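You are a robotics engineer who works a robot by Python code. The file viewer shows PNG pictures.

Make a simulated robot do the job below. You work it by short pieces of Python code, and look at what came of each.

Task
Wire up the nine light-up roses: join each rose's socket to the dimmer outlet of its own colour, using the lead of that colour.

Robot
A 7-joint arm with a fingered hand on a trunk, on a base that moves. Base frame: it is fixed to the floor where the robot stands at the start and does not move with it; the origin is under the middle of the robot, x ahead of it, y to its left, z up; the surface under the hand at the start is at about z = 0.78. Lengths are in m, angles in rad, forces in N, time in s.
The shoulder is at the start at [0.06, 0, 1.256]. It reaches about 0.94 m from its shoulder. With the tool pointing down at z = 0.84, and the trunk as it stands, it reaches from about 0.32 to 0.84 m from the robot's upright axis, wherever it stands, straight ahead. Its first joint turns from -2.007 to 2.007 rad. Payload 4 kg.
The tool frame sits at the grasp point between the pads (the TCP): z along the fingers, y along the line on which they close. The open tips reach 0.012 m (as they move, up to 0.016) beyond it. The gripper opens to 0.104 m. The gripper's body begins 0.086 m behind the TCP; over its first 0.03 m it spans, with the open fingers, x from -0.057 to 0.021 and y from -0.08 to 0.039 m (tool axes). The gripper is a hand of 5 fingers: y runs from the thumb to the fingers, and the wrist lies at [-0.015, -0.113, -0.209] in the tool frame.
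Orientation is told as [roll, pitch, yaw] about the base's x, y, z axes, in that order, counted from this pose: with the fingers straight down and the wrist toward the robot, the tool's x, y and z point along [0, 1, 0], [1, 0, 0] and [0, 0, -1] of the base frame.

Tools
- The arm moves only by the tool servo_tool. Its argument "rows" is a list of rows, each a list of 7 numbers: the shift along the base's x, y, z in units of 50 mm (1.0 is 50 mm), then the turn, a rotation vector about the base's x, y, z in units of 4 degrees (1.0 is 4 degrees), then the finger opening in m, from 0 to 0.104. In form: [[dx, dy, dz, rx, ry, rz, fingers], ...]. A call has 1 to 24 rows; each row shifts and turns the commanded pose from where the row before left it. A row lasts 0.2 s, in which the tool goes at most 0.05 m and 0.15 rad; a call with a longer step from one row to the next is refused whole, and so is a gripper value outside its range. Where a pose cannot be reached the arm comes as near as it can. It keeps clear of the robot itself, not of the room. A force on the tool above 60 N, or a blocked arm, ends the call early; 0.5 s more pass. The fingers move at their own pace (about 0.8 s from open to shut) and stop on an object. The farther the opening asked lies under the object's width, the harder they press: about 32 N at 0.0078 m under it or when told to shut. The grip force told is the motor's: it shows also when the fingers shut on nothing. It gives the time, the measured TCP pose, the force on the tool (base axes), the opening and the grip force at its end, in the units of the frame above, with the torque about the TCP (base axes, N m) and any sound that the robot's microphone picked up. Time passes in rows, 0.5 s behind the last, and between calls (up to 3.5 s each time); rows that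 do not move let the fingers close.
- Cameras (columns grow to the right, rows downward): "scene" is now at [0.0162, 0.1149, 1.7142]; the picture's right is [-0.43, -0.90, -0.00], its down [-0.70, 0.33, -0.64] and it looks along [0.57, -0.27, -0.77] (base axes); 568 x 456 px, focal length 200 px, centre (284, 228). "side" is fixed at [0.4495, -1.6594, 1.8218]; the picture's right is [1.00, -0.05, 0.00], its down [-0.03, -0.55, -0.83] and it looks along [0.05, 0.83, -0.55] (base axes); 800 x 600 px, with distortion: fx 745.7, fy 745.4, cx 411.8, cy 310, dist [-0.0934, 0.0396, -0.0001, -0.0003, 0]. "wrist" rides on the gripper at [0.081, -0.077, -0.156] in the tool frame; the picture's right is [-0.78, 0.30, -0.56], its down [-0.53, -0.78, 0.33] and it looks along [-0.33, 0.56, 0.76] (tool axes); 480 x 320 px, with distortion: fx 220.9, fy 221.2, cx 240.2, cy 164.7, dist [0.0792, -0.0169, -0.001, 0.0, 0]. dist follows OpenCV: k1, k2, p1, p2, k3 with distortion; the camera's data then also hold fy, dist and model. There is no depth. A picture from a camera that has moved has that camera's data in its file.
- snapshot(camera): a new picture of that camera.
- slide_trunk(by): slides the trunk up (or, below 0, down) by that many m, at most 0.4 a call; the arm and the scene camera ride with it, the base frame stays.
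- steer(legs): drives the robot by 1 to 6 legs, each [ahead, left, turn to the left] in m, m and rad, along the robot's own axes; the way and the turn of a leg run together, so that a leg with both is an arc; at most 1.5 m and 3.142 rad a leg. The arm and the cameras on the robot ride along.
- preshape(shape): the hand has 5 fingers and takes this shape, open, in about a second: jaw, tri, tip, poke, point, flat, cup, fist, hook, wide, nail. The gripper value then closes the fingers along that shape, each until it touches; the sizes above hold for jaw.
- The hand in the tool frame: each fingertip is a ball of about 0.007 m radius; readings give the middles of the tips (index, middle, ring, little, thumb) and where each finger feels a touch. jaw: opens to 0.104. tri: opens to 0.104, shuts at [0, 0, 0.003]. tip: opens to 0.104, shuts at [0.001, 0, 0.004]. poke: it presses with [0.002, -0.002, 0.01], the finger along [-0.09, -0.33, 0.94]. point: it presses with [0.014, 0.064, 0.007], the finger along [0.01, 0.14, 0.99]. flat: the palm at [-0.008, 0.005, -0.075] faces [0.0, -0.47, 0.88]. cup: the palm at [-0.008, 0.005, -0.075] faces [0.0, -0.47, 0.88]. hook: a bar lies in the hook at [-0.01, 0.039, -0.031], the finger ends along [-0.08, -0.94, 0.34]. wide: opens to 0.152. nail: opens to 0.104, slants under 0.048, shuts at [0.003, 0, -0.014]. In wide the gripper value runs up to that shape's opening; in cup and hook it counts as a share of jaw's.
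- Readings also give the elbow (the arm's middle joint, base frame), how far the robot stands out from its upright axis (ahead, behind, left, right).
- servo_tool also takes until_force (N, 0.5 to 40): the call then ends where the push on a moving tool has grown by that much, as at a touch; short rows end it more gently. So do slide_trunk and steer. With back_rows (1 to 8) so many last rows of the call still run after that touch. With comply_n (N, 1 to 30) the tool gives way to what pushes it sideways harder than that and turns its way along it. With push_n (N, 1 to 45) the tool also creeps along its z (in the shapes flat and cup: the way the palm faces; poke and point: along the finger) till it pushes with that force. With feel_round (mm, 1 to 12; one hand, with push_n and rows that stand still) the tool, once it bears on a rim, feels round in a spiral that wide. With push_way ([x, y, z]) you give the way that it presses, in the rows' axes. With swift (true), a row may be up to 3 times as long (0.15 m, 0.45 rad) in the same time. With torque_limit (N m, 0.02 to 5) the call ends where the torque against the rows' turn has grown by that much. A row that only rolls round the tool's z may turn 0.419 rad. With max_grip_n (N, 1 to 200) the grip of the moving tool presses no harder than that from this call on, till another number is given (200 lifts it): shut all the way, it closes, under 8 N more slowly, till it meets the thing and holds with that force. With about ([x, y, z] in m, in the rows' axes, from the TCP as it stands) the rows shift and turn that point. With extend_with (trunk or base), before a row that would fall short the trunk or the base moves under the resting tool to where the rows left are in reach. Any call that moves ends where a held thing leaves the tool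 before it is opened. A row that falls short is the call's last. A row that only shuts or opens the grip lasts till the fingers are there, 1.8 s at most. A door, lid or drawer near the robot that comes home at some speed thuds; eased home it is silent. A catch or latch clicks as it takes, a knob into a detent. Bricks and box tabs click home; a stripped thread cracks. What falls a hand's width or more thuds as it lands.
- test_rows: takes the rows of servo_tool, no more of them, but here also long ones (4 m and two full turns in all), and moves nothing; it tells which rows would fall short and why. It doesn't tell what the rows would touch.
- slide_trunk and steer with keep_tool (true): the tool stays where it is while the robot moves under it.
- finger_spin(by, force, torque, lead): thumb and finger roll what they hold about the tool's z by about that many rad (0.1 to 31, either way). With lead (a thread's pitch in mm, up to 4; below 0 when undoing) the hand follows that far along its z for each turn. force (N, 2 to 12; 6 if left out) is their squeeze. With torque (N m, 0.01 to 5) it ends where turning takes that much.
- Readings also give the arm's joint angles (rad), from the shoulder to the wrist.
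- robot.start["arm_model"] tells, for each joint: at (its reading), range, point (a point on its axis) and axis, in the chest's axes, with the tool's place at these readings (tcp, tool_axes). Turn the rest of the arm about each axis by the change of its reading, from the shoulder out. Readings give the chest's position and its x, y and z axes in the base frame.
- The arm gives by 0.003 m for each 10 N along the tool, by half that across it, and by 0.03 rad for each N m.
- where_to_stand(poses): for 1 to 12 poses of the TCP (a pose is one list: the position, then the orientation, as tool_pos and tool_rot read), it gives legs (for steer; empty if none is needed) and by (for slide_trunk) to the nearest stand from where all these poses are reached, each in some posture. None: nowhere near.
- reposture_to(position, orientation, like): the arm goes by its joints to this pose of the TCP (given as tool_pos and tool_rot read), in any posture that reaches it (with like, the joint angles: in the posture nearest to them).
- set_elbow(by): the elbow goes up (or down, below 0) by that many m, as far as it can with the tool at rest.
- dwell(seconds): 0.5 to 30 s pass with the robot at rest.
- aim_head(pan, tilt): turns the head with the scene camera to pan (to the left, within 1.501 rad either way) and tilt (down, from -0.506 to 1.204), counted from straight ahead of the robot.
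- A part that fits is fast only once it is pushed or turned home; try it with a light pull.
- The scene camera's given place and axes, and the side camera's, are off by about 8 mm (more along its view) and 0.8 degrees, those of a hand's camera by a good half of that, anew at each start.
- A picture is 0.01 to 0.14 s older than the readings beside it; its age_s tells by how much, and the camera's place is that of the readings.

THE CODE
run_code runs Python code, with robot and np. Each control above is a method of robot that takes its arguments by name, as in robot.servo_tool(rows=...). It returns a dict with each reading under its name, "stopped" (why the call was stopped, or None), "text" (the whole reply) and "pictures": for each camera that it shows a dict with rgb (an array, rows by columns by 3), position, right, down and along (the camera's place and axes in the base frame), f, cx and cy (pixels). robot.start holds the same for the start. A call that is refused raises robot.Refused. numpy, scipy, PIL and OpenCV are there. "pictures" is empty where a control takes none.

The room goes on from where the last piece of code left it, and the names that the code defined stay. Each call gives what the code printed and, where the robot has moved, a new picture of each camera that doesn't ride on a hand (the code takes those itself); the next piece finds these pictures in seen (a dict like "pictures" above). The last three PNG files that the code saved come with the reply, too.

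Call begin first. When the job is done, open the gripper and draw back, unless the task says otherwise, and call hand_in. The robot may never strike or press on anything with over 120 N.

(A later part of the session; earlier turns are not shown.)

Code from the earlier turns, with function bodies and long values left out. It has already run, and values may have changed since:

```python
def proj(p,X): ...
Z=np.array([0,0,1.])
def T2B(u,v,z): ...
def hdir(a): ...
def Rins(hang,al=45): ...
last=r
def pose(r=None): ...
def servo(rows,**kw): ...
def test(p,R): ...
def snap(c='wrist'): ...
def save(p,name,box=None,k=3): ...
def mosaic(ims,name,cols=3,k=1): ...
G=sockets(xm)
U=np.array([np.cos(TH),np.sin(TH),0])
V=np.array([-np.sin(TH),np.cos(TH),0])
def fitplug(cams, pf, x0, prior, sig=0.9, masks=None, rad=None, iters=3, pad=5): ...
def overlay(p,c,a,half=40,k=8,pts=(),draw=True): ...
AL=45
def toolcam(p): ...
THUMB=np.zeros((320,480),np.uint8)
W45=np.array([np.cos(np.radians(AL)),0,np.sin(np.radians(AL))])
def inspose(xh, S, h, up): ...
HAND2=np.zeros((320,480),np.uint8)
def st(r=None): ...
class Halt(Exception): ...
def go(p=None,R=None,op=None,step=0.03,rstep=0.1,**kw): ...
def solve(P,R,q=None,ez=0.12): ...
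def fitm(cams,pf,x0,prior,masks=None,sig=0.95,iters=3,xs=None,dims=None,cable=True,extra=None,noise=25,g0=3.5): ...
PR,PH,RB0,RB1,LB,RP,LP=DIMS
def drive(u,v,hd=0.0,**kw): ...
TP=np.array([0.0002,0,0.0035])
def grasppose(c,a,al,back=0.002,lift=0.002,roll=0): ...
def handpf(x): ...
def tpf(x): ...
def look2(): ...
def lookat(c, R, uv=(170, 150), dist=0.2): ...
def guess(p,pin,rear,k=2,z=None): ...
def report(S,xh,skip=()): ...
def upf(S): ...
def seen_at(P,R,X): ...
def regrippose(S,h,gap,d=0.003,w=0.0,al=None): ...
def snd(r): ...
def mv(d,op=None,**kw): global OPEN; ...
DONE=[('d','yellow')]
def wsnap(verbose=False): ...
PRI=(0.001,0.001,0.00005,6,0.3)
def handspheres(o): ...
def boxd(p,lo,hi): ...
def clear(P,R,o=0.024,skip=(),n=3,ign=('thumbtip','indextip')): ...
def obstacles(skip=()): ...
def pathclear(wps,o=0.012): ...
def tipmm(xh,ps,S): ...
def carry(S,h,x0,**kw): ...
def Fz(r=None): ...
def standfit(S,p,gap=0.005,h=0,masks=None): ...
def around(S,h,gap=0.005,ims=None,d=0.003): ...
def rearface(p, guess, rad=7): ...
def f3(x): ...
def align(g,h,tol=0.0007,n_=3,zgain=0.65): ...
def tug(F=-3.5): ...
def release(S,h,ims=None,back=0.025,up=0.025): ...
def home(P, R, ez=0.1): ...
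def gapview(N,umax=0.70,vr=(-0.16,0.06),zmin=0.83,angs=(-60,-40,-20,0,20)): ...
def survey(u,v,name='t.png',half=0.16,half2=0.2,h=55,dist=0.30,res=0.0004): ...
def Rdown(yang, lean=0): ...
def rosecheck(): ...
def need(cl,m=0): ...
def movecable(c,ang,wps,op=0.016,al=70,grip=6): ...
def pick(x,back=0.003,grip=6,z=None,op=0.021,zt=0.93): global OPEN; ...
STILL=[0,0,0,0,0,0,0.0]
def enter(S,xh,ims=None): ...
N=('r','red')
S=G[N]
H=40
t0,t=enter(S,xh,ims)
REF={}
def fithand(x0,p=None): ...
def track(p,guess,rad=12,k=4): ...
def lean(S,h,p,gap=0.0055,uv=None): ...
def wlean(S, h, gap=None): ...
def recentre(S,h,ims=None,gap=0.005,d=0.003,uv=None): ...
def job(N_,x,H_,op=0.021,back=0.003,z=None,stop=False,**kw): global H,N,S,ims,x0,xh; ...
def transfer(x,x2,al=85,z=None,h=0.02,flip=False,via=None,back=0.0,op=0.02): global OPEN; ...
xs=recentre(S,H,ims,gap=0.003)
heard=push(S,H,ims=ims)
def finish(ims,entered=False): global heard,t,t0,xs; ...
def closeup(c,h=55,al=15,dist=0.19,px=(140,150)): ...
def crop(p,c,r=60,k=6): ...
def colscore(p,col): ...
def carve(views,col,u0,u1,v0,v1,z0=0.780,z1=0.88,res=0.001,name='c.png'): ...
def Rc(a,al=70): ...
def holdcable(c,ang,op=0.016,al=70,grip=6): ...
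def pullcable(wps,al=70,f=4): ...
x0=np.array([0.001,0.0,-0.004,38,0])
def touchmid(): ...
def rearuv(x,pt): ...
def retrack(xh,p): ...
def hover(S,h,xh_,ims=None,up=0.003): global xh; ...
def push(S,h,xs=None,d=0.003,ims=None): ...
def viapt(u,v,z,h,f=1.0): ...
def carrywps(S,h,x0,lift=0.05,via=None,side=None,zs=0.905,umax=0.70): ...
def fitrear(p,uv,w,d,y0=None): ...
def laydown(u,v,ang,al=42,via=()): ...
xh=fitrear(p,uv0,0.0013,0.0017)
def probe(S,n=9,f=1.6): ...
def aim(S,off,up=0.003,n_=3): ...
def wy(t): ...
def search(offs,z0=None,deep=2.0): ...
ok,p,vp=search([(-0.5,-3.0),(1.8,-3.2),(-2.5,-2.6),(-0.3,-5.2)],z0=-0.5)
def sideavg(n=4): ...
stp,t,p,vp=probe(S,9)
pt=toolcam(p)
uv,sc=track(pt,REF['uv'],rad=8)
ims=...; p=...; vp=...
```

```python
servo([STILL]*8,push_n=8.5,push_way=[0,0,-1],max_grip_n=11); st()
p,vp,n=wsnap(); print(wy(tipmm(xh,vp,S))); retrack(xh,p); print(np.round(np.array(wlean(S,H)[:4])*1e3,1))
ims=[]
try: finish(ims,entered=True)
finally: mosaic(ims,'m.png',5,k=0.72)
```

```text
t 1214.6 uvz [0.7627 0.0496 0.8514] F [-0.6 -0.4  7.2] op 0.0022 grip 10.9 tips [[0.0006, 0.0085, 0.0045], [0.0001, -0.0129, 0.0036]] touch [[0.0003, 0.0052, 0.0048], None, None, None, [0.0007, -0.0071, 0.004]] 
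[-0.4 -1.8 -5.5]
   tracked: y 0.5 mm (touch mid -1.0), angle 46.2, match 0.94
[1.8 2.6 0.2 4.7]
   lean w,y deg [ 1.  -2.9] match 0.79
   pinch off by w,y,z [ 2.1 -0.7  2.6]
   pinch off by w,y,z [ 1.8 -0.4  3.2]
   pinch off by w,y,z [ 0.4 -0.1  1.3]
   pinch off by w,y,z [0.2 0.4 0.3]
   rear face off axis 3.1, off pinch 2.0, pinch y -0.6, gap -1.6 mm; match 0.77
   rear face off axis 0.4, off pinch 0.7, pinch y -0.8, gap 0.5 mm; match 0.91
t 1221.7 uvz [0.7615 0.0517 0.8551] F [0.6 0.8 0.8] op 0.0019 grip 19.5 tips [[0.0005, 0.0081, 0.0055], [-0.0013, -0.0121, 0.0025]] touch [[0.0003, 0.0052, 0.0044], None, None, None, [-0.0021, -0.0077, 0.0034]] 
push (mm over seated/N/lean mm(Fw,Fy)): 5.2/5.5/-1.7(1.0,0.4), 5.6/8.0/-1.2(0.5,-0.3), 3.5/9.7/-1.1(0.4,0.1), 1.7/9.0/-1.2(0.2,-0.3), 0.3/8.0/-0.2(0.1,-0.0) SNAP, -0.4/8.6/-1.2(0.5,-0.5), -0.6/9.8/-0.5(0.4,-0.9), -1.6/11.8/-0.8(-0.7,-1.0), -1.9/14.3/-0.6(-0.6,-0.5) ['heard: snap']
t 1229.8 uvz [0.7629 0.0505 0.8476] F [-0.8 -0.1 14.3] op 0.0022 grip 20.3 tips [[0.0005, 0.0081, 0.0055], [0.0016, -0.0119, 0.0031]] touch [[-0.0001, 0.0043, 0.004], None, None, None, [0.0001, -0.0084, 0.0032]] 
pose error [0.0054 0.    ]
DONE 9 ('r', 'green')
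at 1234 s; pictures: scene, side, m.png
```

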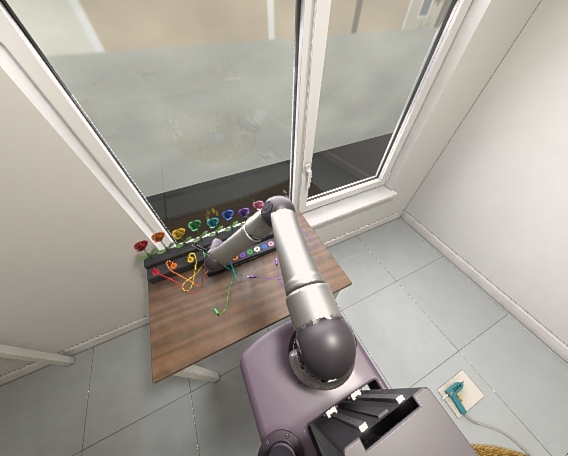

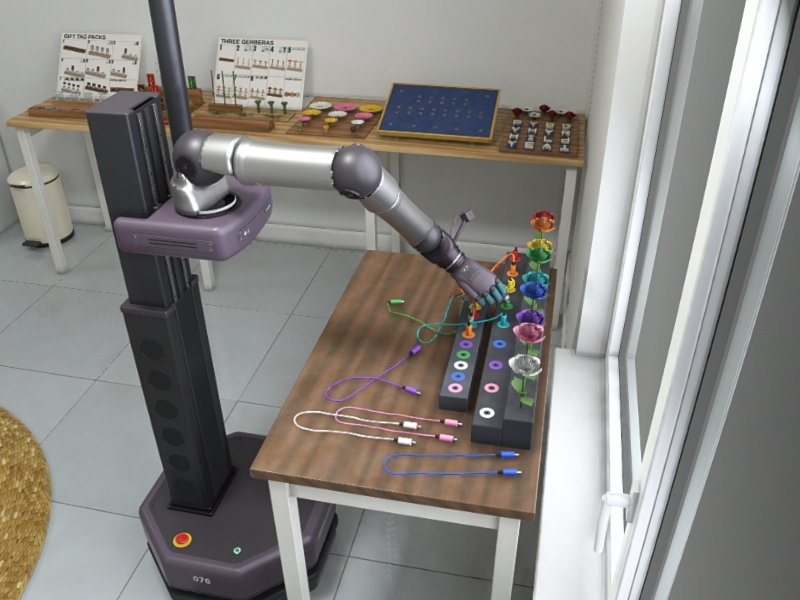

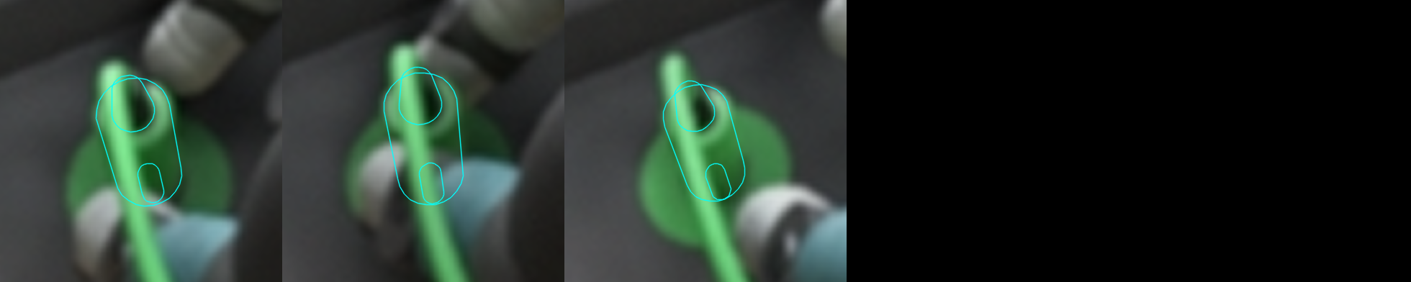

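```python
def fithand(x0,p=None):
    p=toolcam(p or snap()); tm=touchmid(); x0=np.array(x0,float)
    if tm is not None: x0[1]=tm+0.0003
    x0[0]=0.0014
    xh,e=fitm([p],handpf,x0,PRI,[THUMB]); print('in hand',xh,e,'touch mid',tm)
    c,a=handpf(xh); REF['im']=p['rgb'].astype(np.float32); REF['uv']=proj(p,c-a*PH)[0]
    return xh,p
def press(ims):
    for f_,k_,g_ in ((4,5,6),(6.5,8,8)):
        servo([STILL]*k_,push_n=f_,push_way=[0,0,-1],max_grip_n=g_)
        p,vp,n=wsnap(); t=wy(tipmm(xh,vp,S)); x_=retrack(xh,p); wl=np.round(np.array(wlean(S,H)[:4])*1e3,1); print('   %.1f N: tip'%Fz(),t,'rear off axis, off pinch, pinch y, gap',wl)
        if not last.get('touch'): raise Halt('lost')
        if abs(x_[3]-xh[3])>13: break
    ims.append(overlay(toolcam(p),*handpf(xh),28,7,pts=[vp[1].T@(S-vp[0])]))
    return t,wl
def finish(ims,entered=False,probed=False):
    global xs,heard,t0,t
    if not entered:
        if not probed:
            stp,t0,p,vp=probe(S,9,f=1.8)
            if stp and t0[2]>-1.4:
                ims.append(overlay(toolcam(p),*handpf(xh),28,7,pts=[vp[1].T@(S-vp[0])])); ims.append(crop(sideavg(),S+Z*0.004-U*0.003,14,14)); raise Halt('on the rim?')
        t,wl=press(ims)
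        if not (t[2]<-4.5 and abs(wl[0])<3.2): raise Halt('entry unsure')
    for k in range(3):
        xs=recentre(S,H,ims,gap=0.005 if k==0 else 0.0035); heard=push(S,H,ims=ims)
        if heard: break
        if Fz()>8: mv(Z*0.005)
    if not heard: raise Halt('no snap')
    release(S,H,ims); DONE.append(N); print('DONE',len(DONE),DONE[-1])
def job(N_,x,H_,op=0.021,back=0.0018,z=None,stop=False,**kw):
    global N,S,H,x0,xh,ims
    N,H=N_,H_; S=G[N]; ims=[]
    need(clear(*inspose([0.002,0.001,0.003,38,0],S,H,-0.010),0.02),2)
    try:
        x0=pick(x,back=back,op=op,z=z)
        xh,im=carry(S,H,x0,**kw); ims.append(im[0])
        if abs(xh[3]-AL-1)>8 or not -0.0003<xh[0]<0.0036 or abs(xh[1]-(touchmid() or 0))>0.0022: ims.append(im[1]); raise Halt('odd pose in the hand')
        hover(S,H,xh)
        if not stop: finish(ims)
    finally:
        if ims: mosaic(ims,'m.png',5,k=0.72)
go(pose()[0]-U*0.025+Z*0.05)
go(T2B(0.62,-0.05,0.96))
drive(0.06,-0.27)
p=survey(0.58,-0.20,half=0.2,half2=0.23,res=0.0005); save(p,'w.png',k=2)
```

```text
base (array([ 0.0593, -0.2684]), np.float64(0.002658786462544027)) None
at 1239 s; pictures: scene, side, t.png, w.png
```

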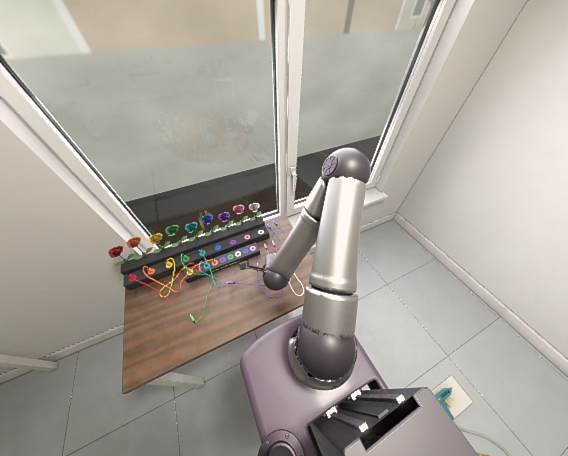

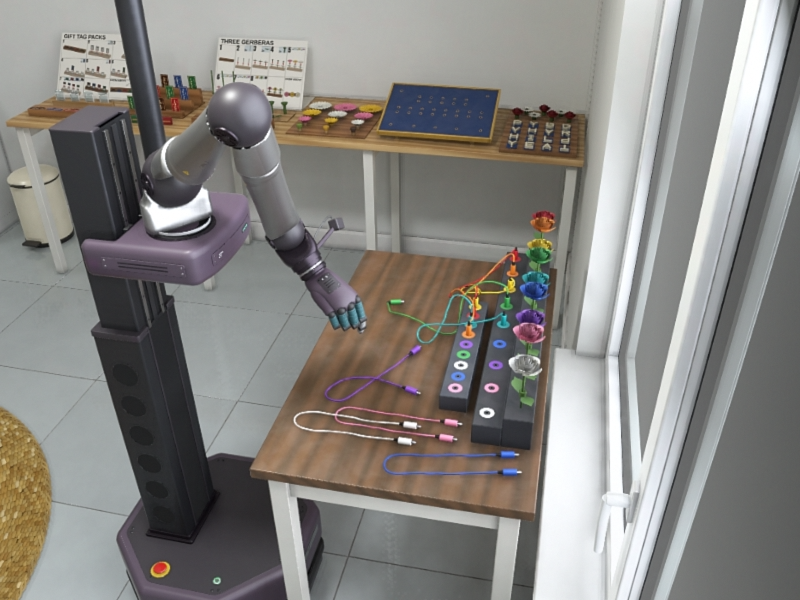

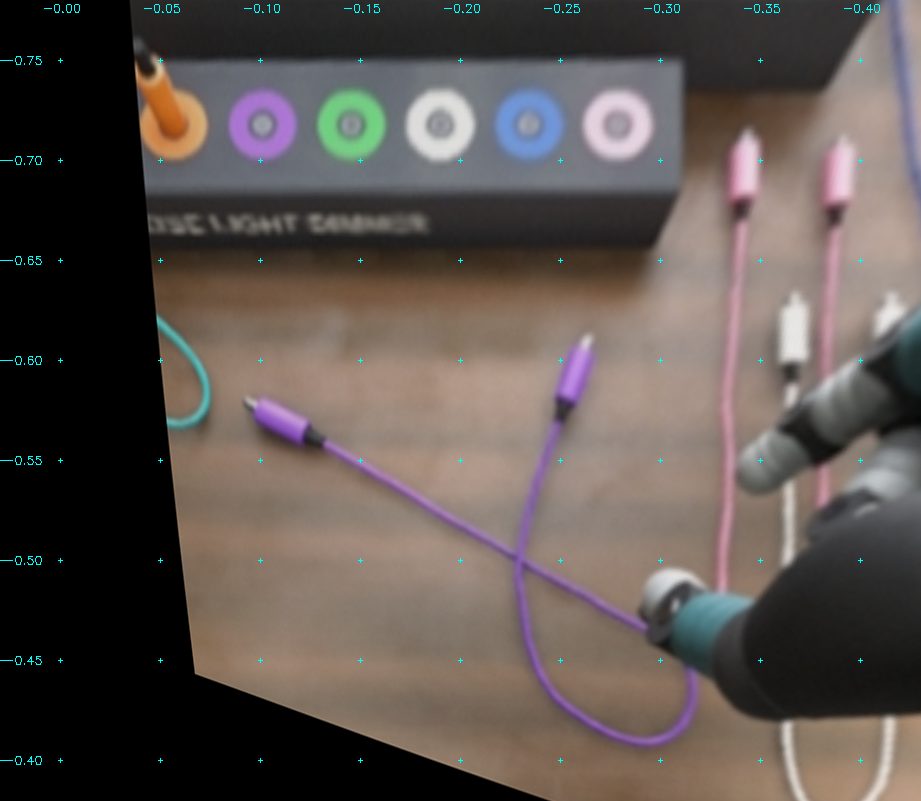

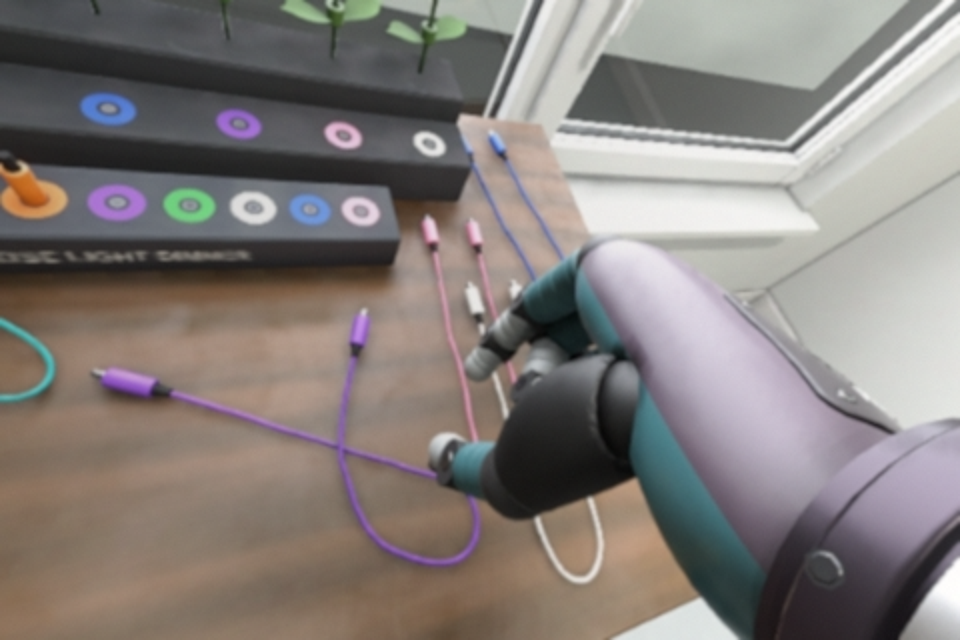

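```python
def locate2(x,p):
    x1,e1=fitplug([p],tpf,x,[0.01,0.01,20],masks=[HAND2]); x2,e2=fitm([p],tpf,x1,[0.003,0.003,8],[HAND2])
    xm=(x1*0.65+x2*0.35); print('located',x1,x2,'->',xm); return xm
x=locate2([0.591,-0.2575,-17],p)
job(('d','purple'),x,70)
```

```text
located [  0.5914  -0.2569 -18.4546] [  0.5907  -0.2566 -18.9629] -> [  0.5912  -0.2568 -18.6325]
clearance (7, 'indextip', 'dimmer')
clearance (8, 'indexDIP', 'table')
clearance (28, 'indexDIP', 'table')
STOPPED: stopped in row 11: the force on the tool changed by as much as was asked; the commanded pose now lies on the row's line, as far along as the tool got
t 1248.4 uvz [ 0.587  -0.2535  0.7885] F [-0.5 -0.4  0.6] op 0.0202 grip 0.0 tips [[0.0004, 0.0175, 0.0043], [-0.0001, -0.0183, 0.003]] touch [None, None, None, None, [0.0032, -0.0223, 0.0124]] 
t 1249.8 uvz [ 0.5869 -0.2535  0.7887] F [0.  0.2 0.6] op 0.0106 grip 3.2 tips [[0.0009, 0.0119, 0.0041], [0.001, -0.0117, 0.0031]] touch [[0.0024, 0.0097, 0.0071], None, None, None, [0.0007, -0.0052, 0.0025]] 
at the pick w,y,d [-0.0007 -0.0017  0.0024]
clearance (13, 'indexDIP', 'table')
t 1255.1 uvz [ 0.6751 -0.1486  0.8668] F [ 0.6 -0.7  0.6] op 0.0108 grip 2.7 tips [[0.0009, 0.0119, 0.0041], [0.001, -0.0117, 0.0031]] touch [[0.0016, 0.0057, 0.0045], None, None, None, [0.001, -0.0056, 0.0031]] 
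in hand [ 0.0025  0.0022  0.0024 26.4017  0.1041] 26.7 touch mid 5.000000000000013e-05
Traceback (most recent call last):
  File "code137", line 5, in <module>
    job(('d','purple'),x,70)
    ~~~^^^^^^^^^^^^^^^^^^^^^
  File "code136", line 38, in job
    if abs(xh[3]-AL-1)>8 or not -0.0003<xh[0]<0.0036 or abs(xh[1]-(touchmid() or 0))>0.0022: ims.append(im[1]); raise Halt('odd pose in the hand')
                                                                                                                ^^^^^^^^^^^^^^^^^^^^^^^^^^^^^^^^^^
Halt: odd pose in the hand
at 1255 s; pictures: scene, side, m.png
```

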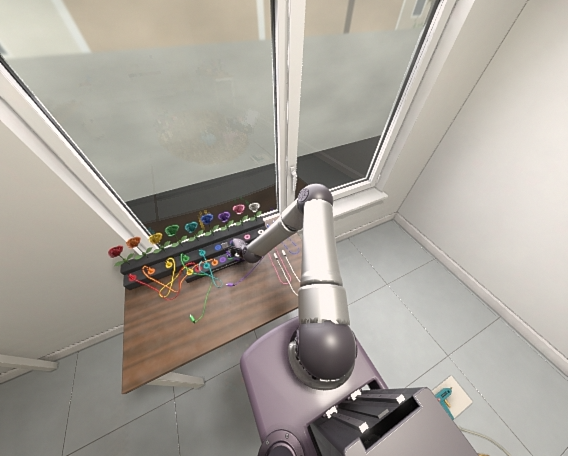

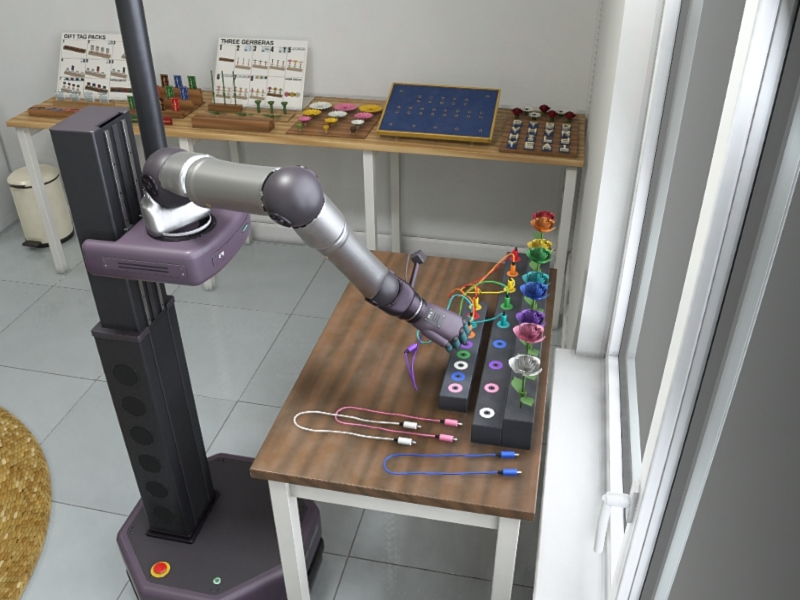

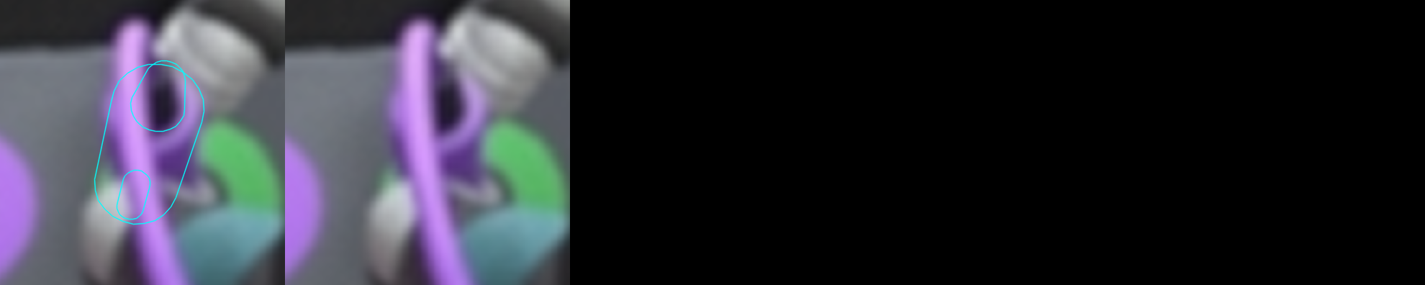

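```python
def avgsnap(n=4):
    ps=[toolcam(snap()) for i in range(n)]; p=ps[0]; p['rgb']=np.mean([q['rgb'] for q in ps],0).astype(np.uint8); return p
def cands(p,uv,d,ws=(0.0003,0.0011,0.0019),g=0.8):
    pg=dict(p); pg['rgb']=(255*(p['rgb']/255.)**g).astype(np.uint8); ims=[]
    for w_ in ws:
        xa=fitrear(p,uv,w_,d); print(xa); ims.append(overlay(pg,*handpf(xa),19,13))
    ims.append(overlay(pg,*handpf(xa),19,13,draw=False)); mosaic(ims,'m.png',4,k=0.8)
p=avgsnap(); uv0=rearuv(xh,p)+np.array([-0.7,0.0]); print(uv0,TP,W45,last['touch'])
cands(p,uv0,0.0015)
```

```text
[229.6722 195.4098] [0.0002 0.     0.0035] [0.8192 0.     0.5736] [[0.0016, 0.0057, 0.0045], None, None, None, [0.001, -0.0056, 0.0031]]
[ 0.0003  0.0016  0.0015 39.5522  0.    ]
[ 0.0011  0.0016  0.0015 35.5952  0.    ]
[ 0.0019  0.0016  0.0015 31.6936  0.    ]
at 1259 s; pictures: m.png
```

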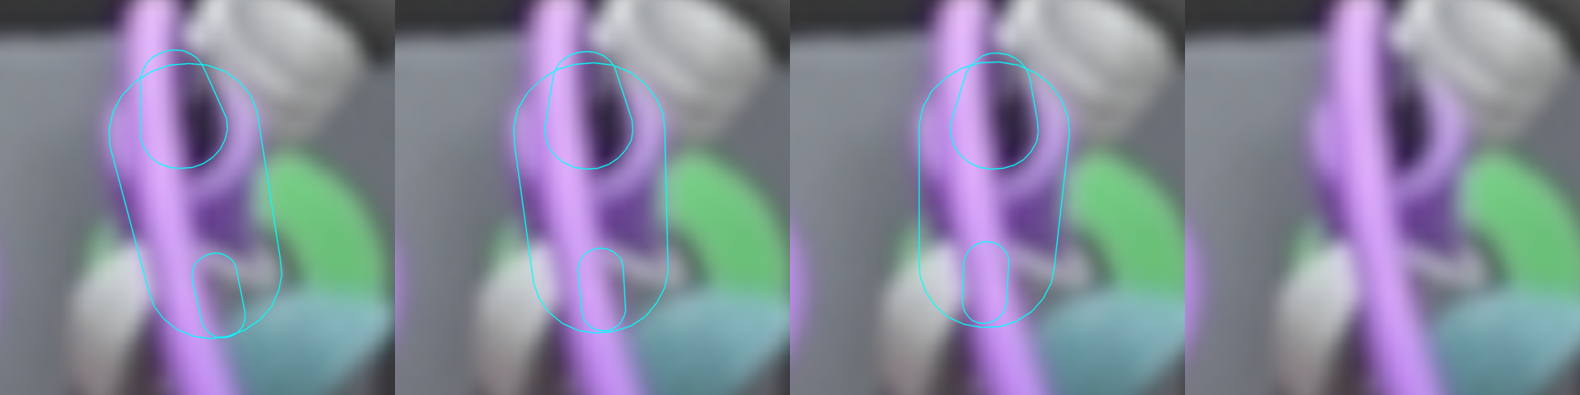

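```python
def usefit(p,uv,w,d):
    global xh
    xh=fitrear(p,uv,w,d); print('using',xh,touchmid()); REF['im']=p['rgb'].astype(np.float32); REF['uv']=rearuv(xh,p)
def resume(hov=True,**kw):
    global ims
    ims=[]
    try:
        if hov: hover(S,H,xh)
        finish(ims,**kw)
    finally:
        if ims: mosaic(ims,'m.png',5,k=0.72)
usefit(p,uv0,0.0012,0.0005); resume()
```

```text
using [ 0.0012  0.0011  0.0005 34.2209  0.    ] 5.000000000000013e-05
   tracked: y 1.1 mm (touch mid 0.0), angle 34.2, match 0.99
   hover 2 rings; tip [-1.6 -0.1  2.6] readings [-0.7  0.5  2.1]
   tracked: y 1.1 mm (touch mid 0.2), angle 34.2, match 1.00
   hover 2 rings; tip [-0.7 -0.1  2.7] readings [-1.  -1.2  2.2]
   tracked: y 1.2 mm (touch mid -0.3), angle 33.3, match 0.99
   hover 2 rings; tip [-0.4  0.3  2.7] readings [-0.6 -0.8  2.3]
t 1264.6 uvz [ 0.6854 -0.1146  0.8487] F [-0.2 -0.4 -0.1] op 0.0108 grip 2.8 tips [[0.0009, 0.0119, 0.0041], [0.001, -0.0117, 0.0031]] touch [[0.0016, 0.0056, 0.0044], None, None, None, [0.0018, -0.0062, 0.0036]] 
   probe: stopped True tip [ 0.9 -0.4 -2.4] readings [ 1.3 -0.1 -2.4] F 0.0
   tracked: y 2.4 mm (touch mid 0.4), angle 33.2, match 0.96
   tracked: y 3.0 mm (touch mid -0.1), angle 35.1, match 0.97
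   2.1 N: tip [ 0.3  1.3 -3.5] rear off axis, off pinch, pinch y, gap [-1.   0.3  0.2 12. ]
   tracked: y 3.6 mm (touch mid 0.4), angle 40.1, match 0.98
   4.8 N: tip [ 0.7  2.1 -5.7] rear off axis, off pinch, pinch y, gap [-0.2  0.7  1.  12.3]
   lean w,y deg [0.5 3.7] match 0.98
   pinch off by w,y,z [ 1.7 -0.6  3.1]
   pinch off by w,y,z [ 0.8 -0.5  2. ]
   pinch off by w,y,z [-0.5 -0.2  0.8]
   rear face off axis 0.9, off pinch -0.5, pinch y 0.7, gap 5.1 mm; match 0.98
t 1275.8 uvz [ 0.6893 -0.1113  0.8436] F [0.  0.  0.1] op 0.0046 grip 20.2 tips [[0.0018, 0.0068, 0.0045], [-0.0009, -0.0121, 0.0027]] touch [[0.0008, 0.005, 0.0042], None, None, None, [-0.001, -0.0074, 0.0029]] 
push (mm over seated/N/lean mm(Fw,Fy)): 3.4/3.5/-0.2(0.5,0.1), 3.5/7.0/-0.2(0.3,-0.0), 1.5/8.5/-0.4(0.5,0.2), 1.6/10.1/-0.9(0.7,-0.5), -1.2/8.0/-0.7(0.4,0.4) SNAP, -2.3/8.2/-1.1(0.4,-0.1), -2.6/10.2/-0.5(0.5,-0.2), -2.4/12.6/-0.2(0.1,-0.3), -2.7/14.3/-0.3(0.6,-1.0) ['heard: snap']
t 1284.0 uvz [ 0.689  -0.1132  0.8372] F [-0.7  0.9 14.3] op 0.0047 grip 20.1 tips [[0.0015, 0.0083, 0.0042], [0.0008, -0.0123, 0.0031]] touch [[0.0008, 0.005, 0.0036], None, None, None, [0.0, -0.0063, 0.004]] 
DONE 10 ('d', 'purple')
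at 1288 s; pictures: scene, side, m.png
```

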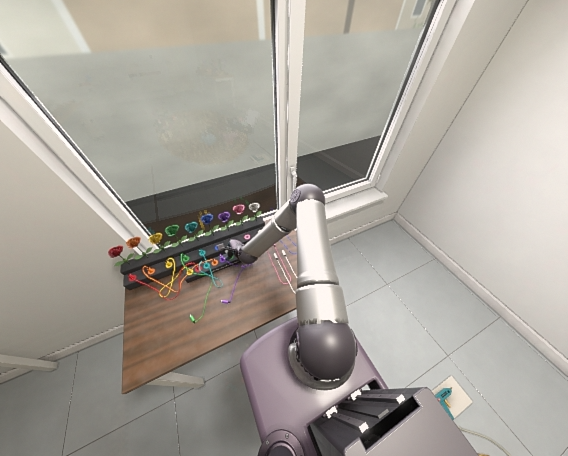

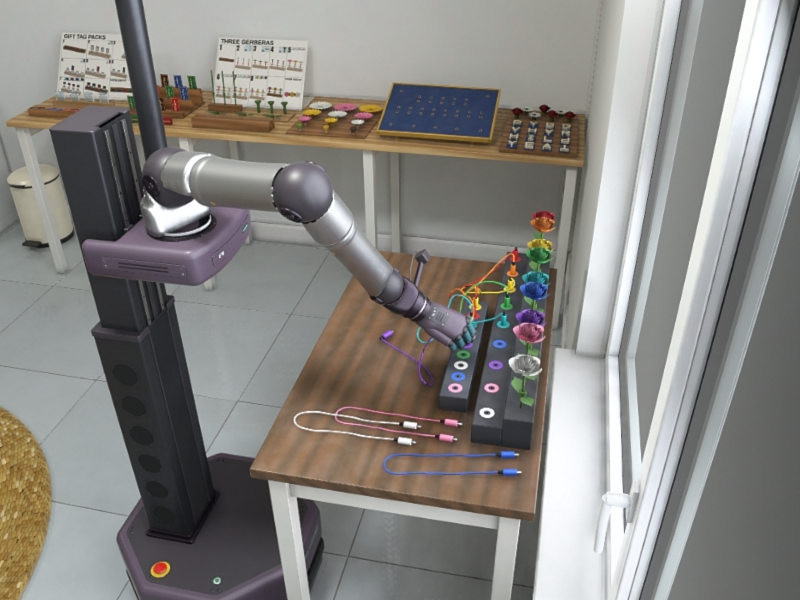

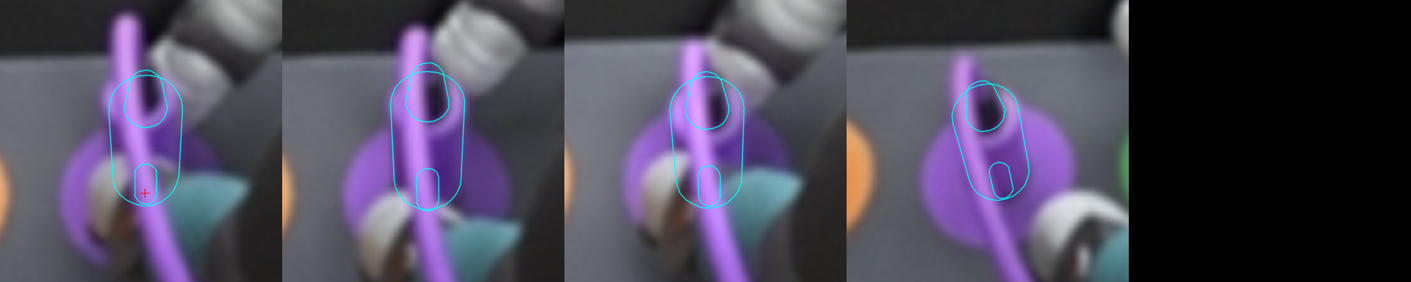

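```python
go(pose()[0]-U*0.01-V*0.02+Z*0.06)
p=survey(0.54,-0.02,half=0.2,half2=0.25,res=0.0005); save(p,'w.png',k=2.5)
```

```text
at 1292 s; pictures: scene, side, t.png, w.png
```

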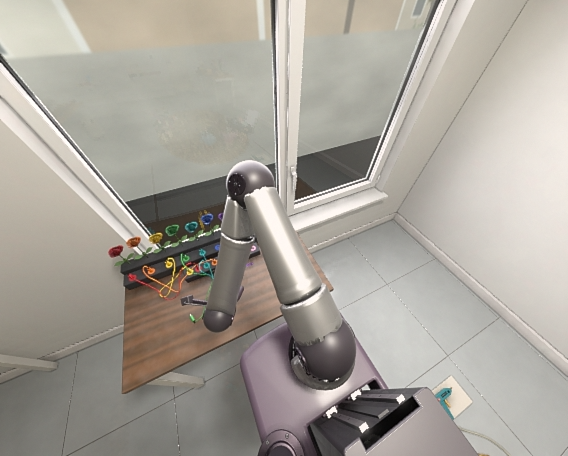

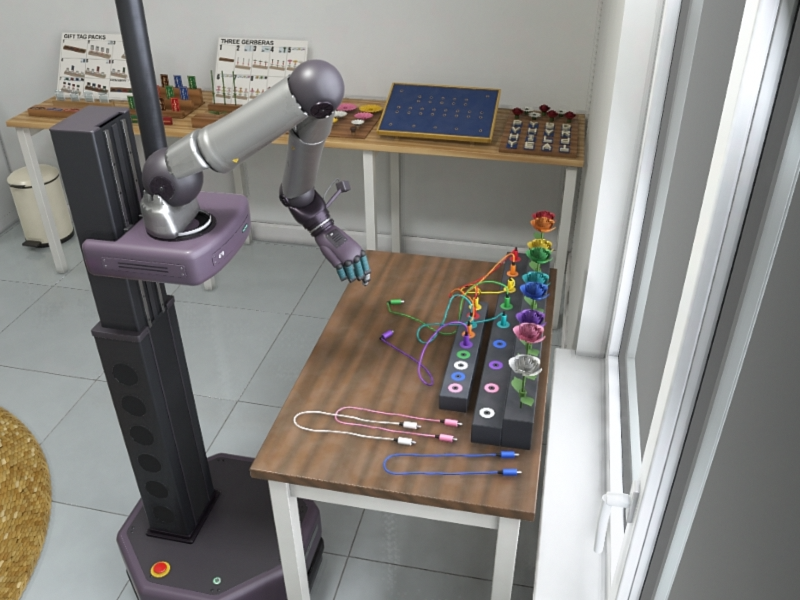

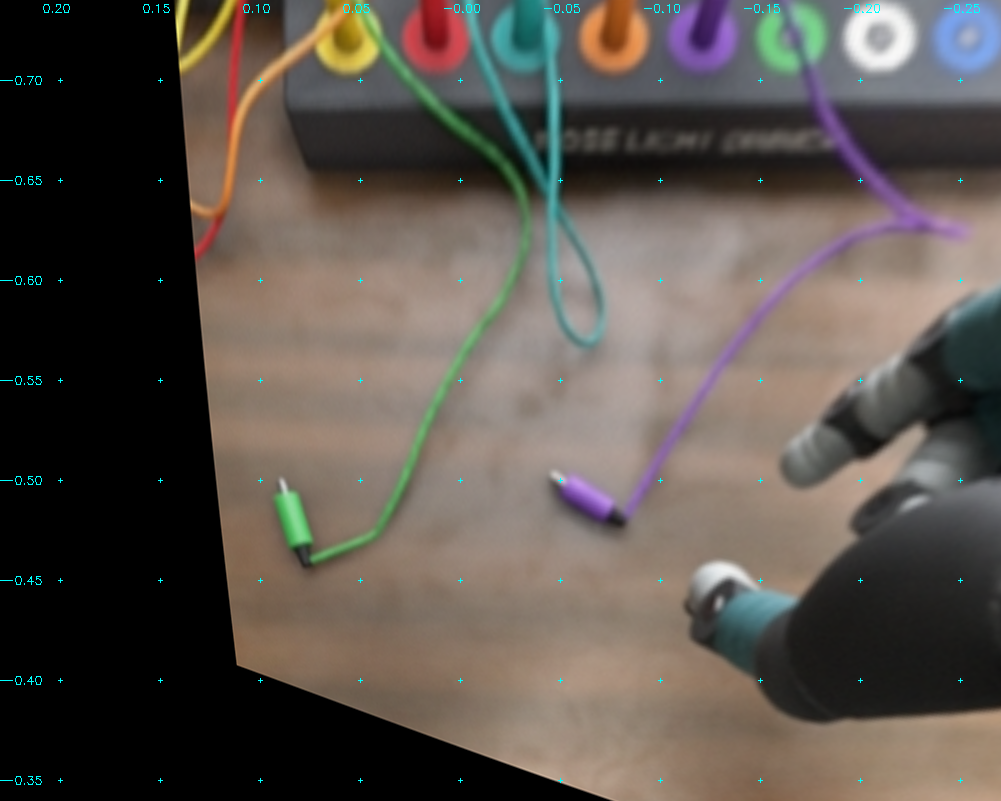

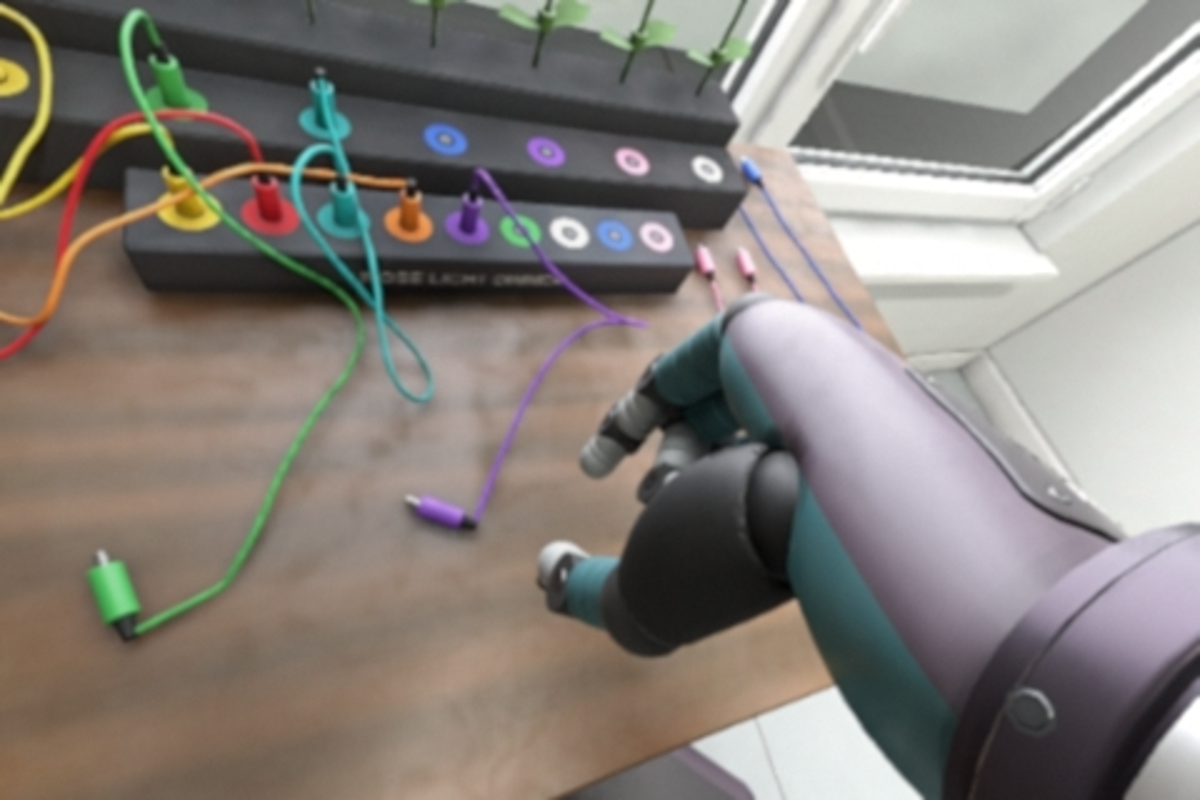

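```python
p=survey(0.51,0.07,half=0.06,half2=0.06,res=0.00015,dist=0.27)
x=locate2([0.482,0.083,17],p)
job(('d','green'),x,70,via=[(T2B(0.52,-0.06,0.915),Rins(55,AL),0.035),(T2B(0.60,-0.17,0.935),Rins(70,AL),0.035)],zs=0.93)
```

```text
located [ 0.4797  0.0835 17.2027] [ 0.479   0.0838 14.878 ] -> [ 0.4795  0.0836 16.3891]
clearance (7, 'indextip', 'dimmer')
clearance (8, 'indexDIP', 'table')
clearance (28, 'indexDIP', 'table')
STOPPED: stopped in row 12: the force on the tool changed by as much as was asked; the commanded pose now lies on the row's line, as far along as the tool got
t 1302.5 uvz [0.4754 0.0816 0.7902] F [ 0.6 -0.   2.3] op 0.0174 grip 0.0 tips [[-0.0005, 0.0181, 0.0046], [-0.0005, -0.0182, 0.0034]] touch [[0.0032, 0.0194, 0.0135], None, None, None, [0.0026, -0.0218, 0.0124]] 
t 1303.4 uvz [0.4759 0.0823 0.7908] F [-0.1  0.3  2.3] op 0.0064 grip 5.2 tips [[0.0004, 0.0112, 0.0053], [0.0004, -0.0127, 0.0032]] touch [[0.0018, 0.0089, 0.0077], None, None, None, [0.0003, -0.0064, 0.0038]] 
at the pick w,y,d [0.0014 0.0002 0.001 ]
clearance (16, 'indexDIP', 'table')
STOPPED: stopped in row 24: the held thing left the tool; the commanded pose is now the measured one
Traceback (most recent call last):
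  File "code141", line 3, in <module>
    job(('d','green'),x,70,via=[(T2B(0.52,-0.06,0.915),Rins(55,AL),0.035),(T2B(0.60,-0.17,0.935),Rins(70,AL),0.035)],zs=0.93)
    ~~~^^^^^^^^^^^^^^^^^^^^^^^^^^^^^^^^^^^^^^^^^^^^^^^^^^^^^^^^^^^^^^^^^^^^^^^^^^^^^^^^^^^^^^^^^^^^^^^^^^^^^^^^^^^^^^^^^^^^^^
  File "code136", line 37, in job
    xh,im=carry(S,H,x0,**kw); ims.append(im[0])
          ~~~~~^^^^^^^^^^^^^
  File "code57", line 26, in carry
    path(wps); st()
    ~~~~^^^^^
  File "code41", line 15, in path
    if r['stopped'] and 'until_force' not in kw: raise Halt(r['stopped'])
                                                 ^^^^^^^^^^^^^^^^^^^^^^^^
Halt: stopped in row 24: the held thing left the tool; the commanded pose is now the measured one
at 1309 s; pictures: scene, side, t.png
```

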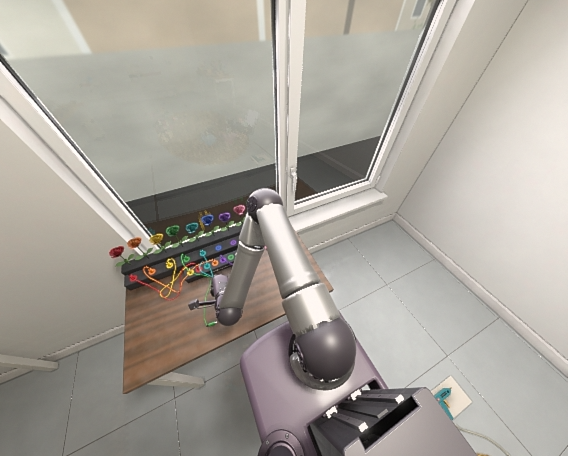

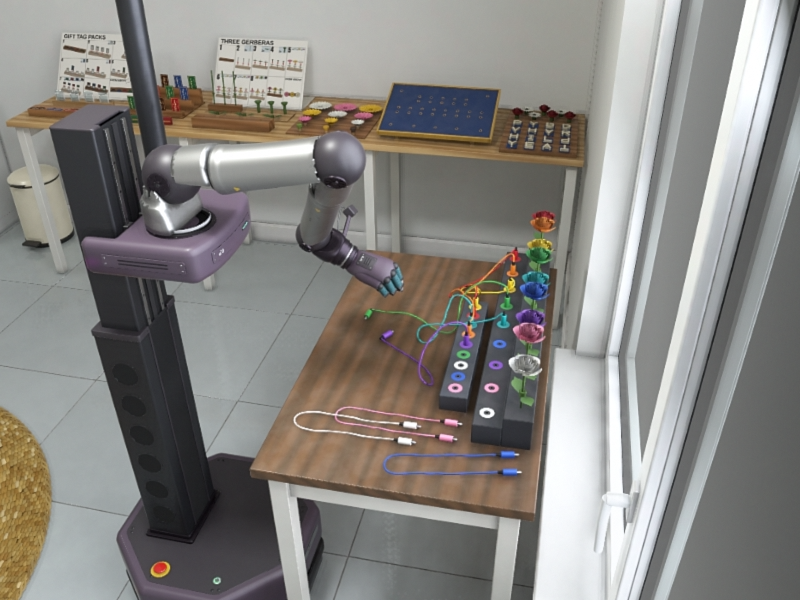

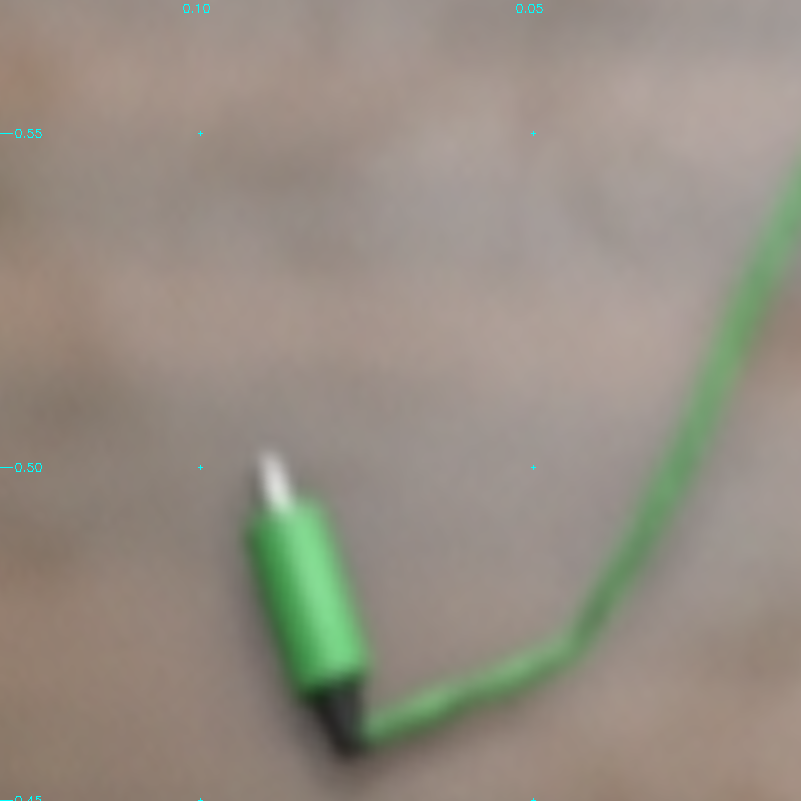

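```python
mv([0,0,0],op=0.021)
go(np.r_[pose()[0][:2],0.96])
drive(0.0,-0.20)
p=survey(0.50,0.0,half=0.17,half2=0.2,res=0.0004,dist=0.29)
```

```text
pose error [0.0034 0.0032]
base (array([-0.0006, -0.1997]), np.float64(0.00565878646254403)) None
at 1314 s; pictures: scene, side, t.png
```

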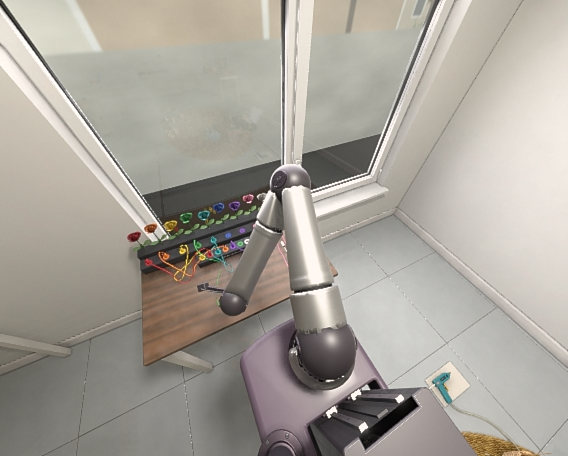

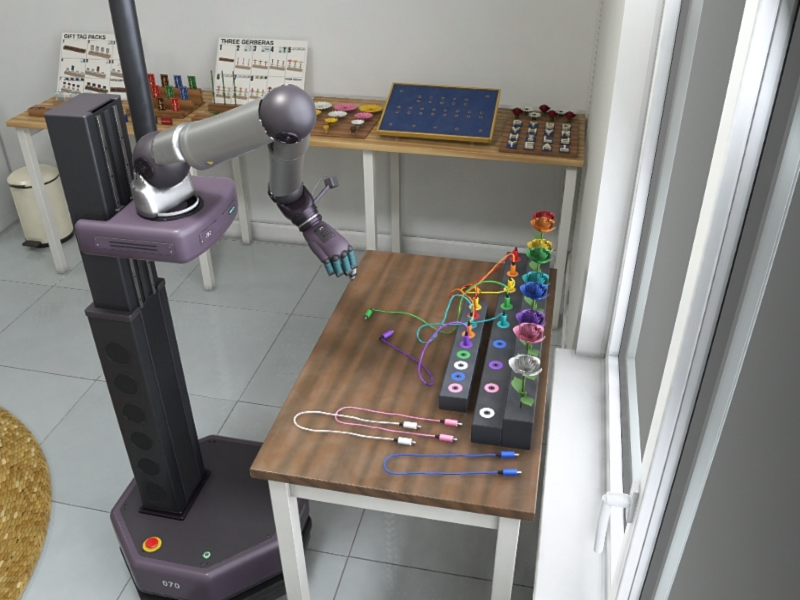

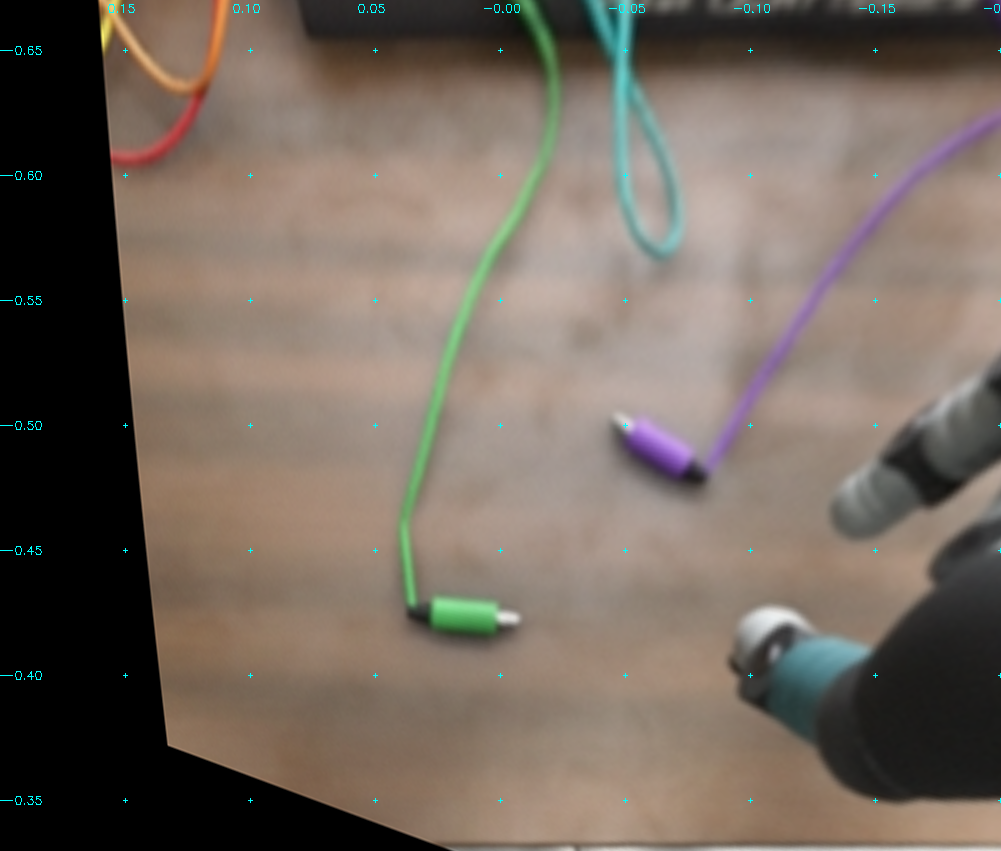

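```python
x=locate2([0.423,0.014,-94],p)
go(T2B(0.50,-0.15,0.98))
drive(0.0,0.03)
c,a=tpf(x); P,R=grasppose(c,a,AL,back=0.0018,lift=0.001)
print(solve(P,R),clear(P,R,0.021)); print(test(P+Z*0.03,R)[:300])
print(solve(*inspose([0.002,0.001,0.003,38,0],G[('d','green')],70,-0.01)))
print(last['joint angles'],last['elbow'])
```

```text
located [  0.4242   0.0147 -95.4888] [  0.4235   0.014  -91.8599] -> [  0.4239   0.0144 -94.2187]
base (array([0.0012, 0.0278]), np.float64(0.004658786462544029)) None
(array([-0.6037,  1.5408, -0.047 ,  1.7236,  1.4339, -1.0598, -1.026 ]), np.float64(9.78895893716317e-06)) [(8, 'indexDIP', 'table'), (12, 'thumbIP', 'table'), (17, 'indexPIP', 'table')]
every row is in reach
fingertips at the last pose, as now bent (base frame): [[0.43, -0.096, 0.817], [0.422, -0.055, 0.854], [0.419, -0.056, 0.873], [0.417, -0.058, 0.886], [0.397, -0.085, 0.818]]
(array([ 0.5885,  1.5018,  0.0973,  1.0507, -1.547 , -0.5864,  1.7029]), np.float64(1.2372503426613674e-05))
[0.545, 0.963, 0.815, 2.197, 0.862, -0.923, -0.456] [0.2662, -0.1942, 1.4589]
at 1317 s; pictures: scene, side
```

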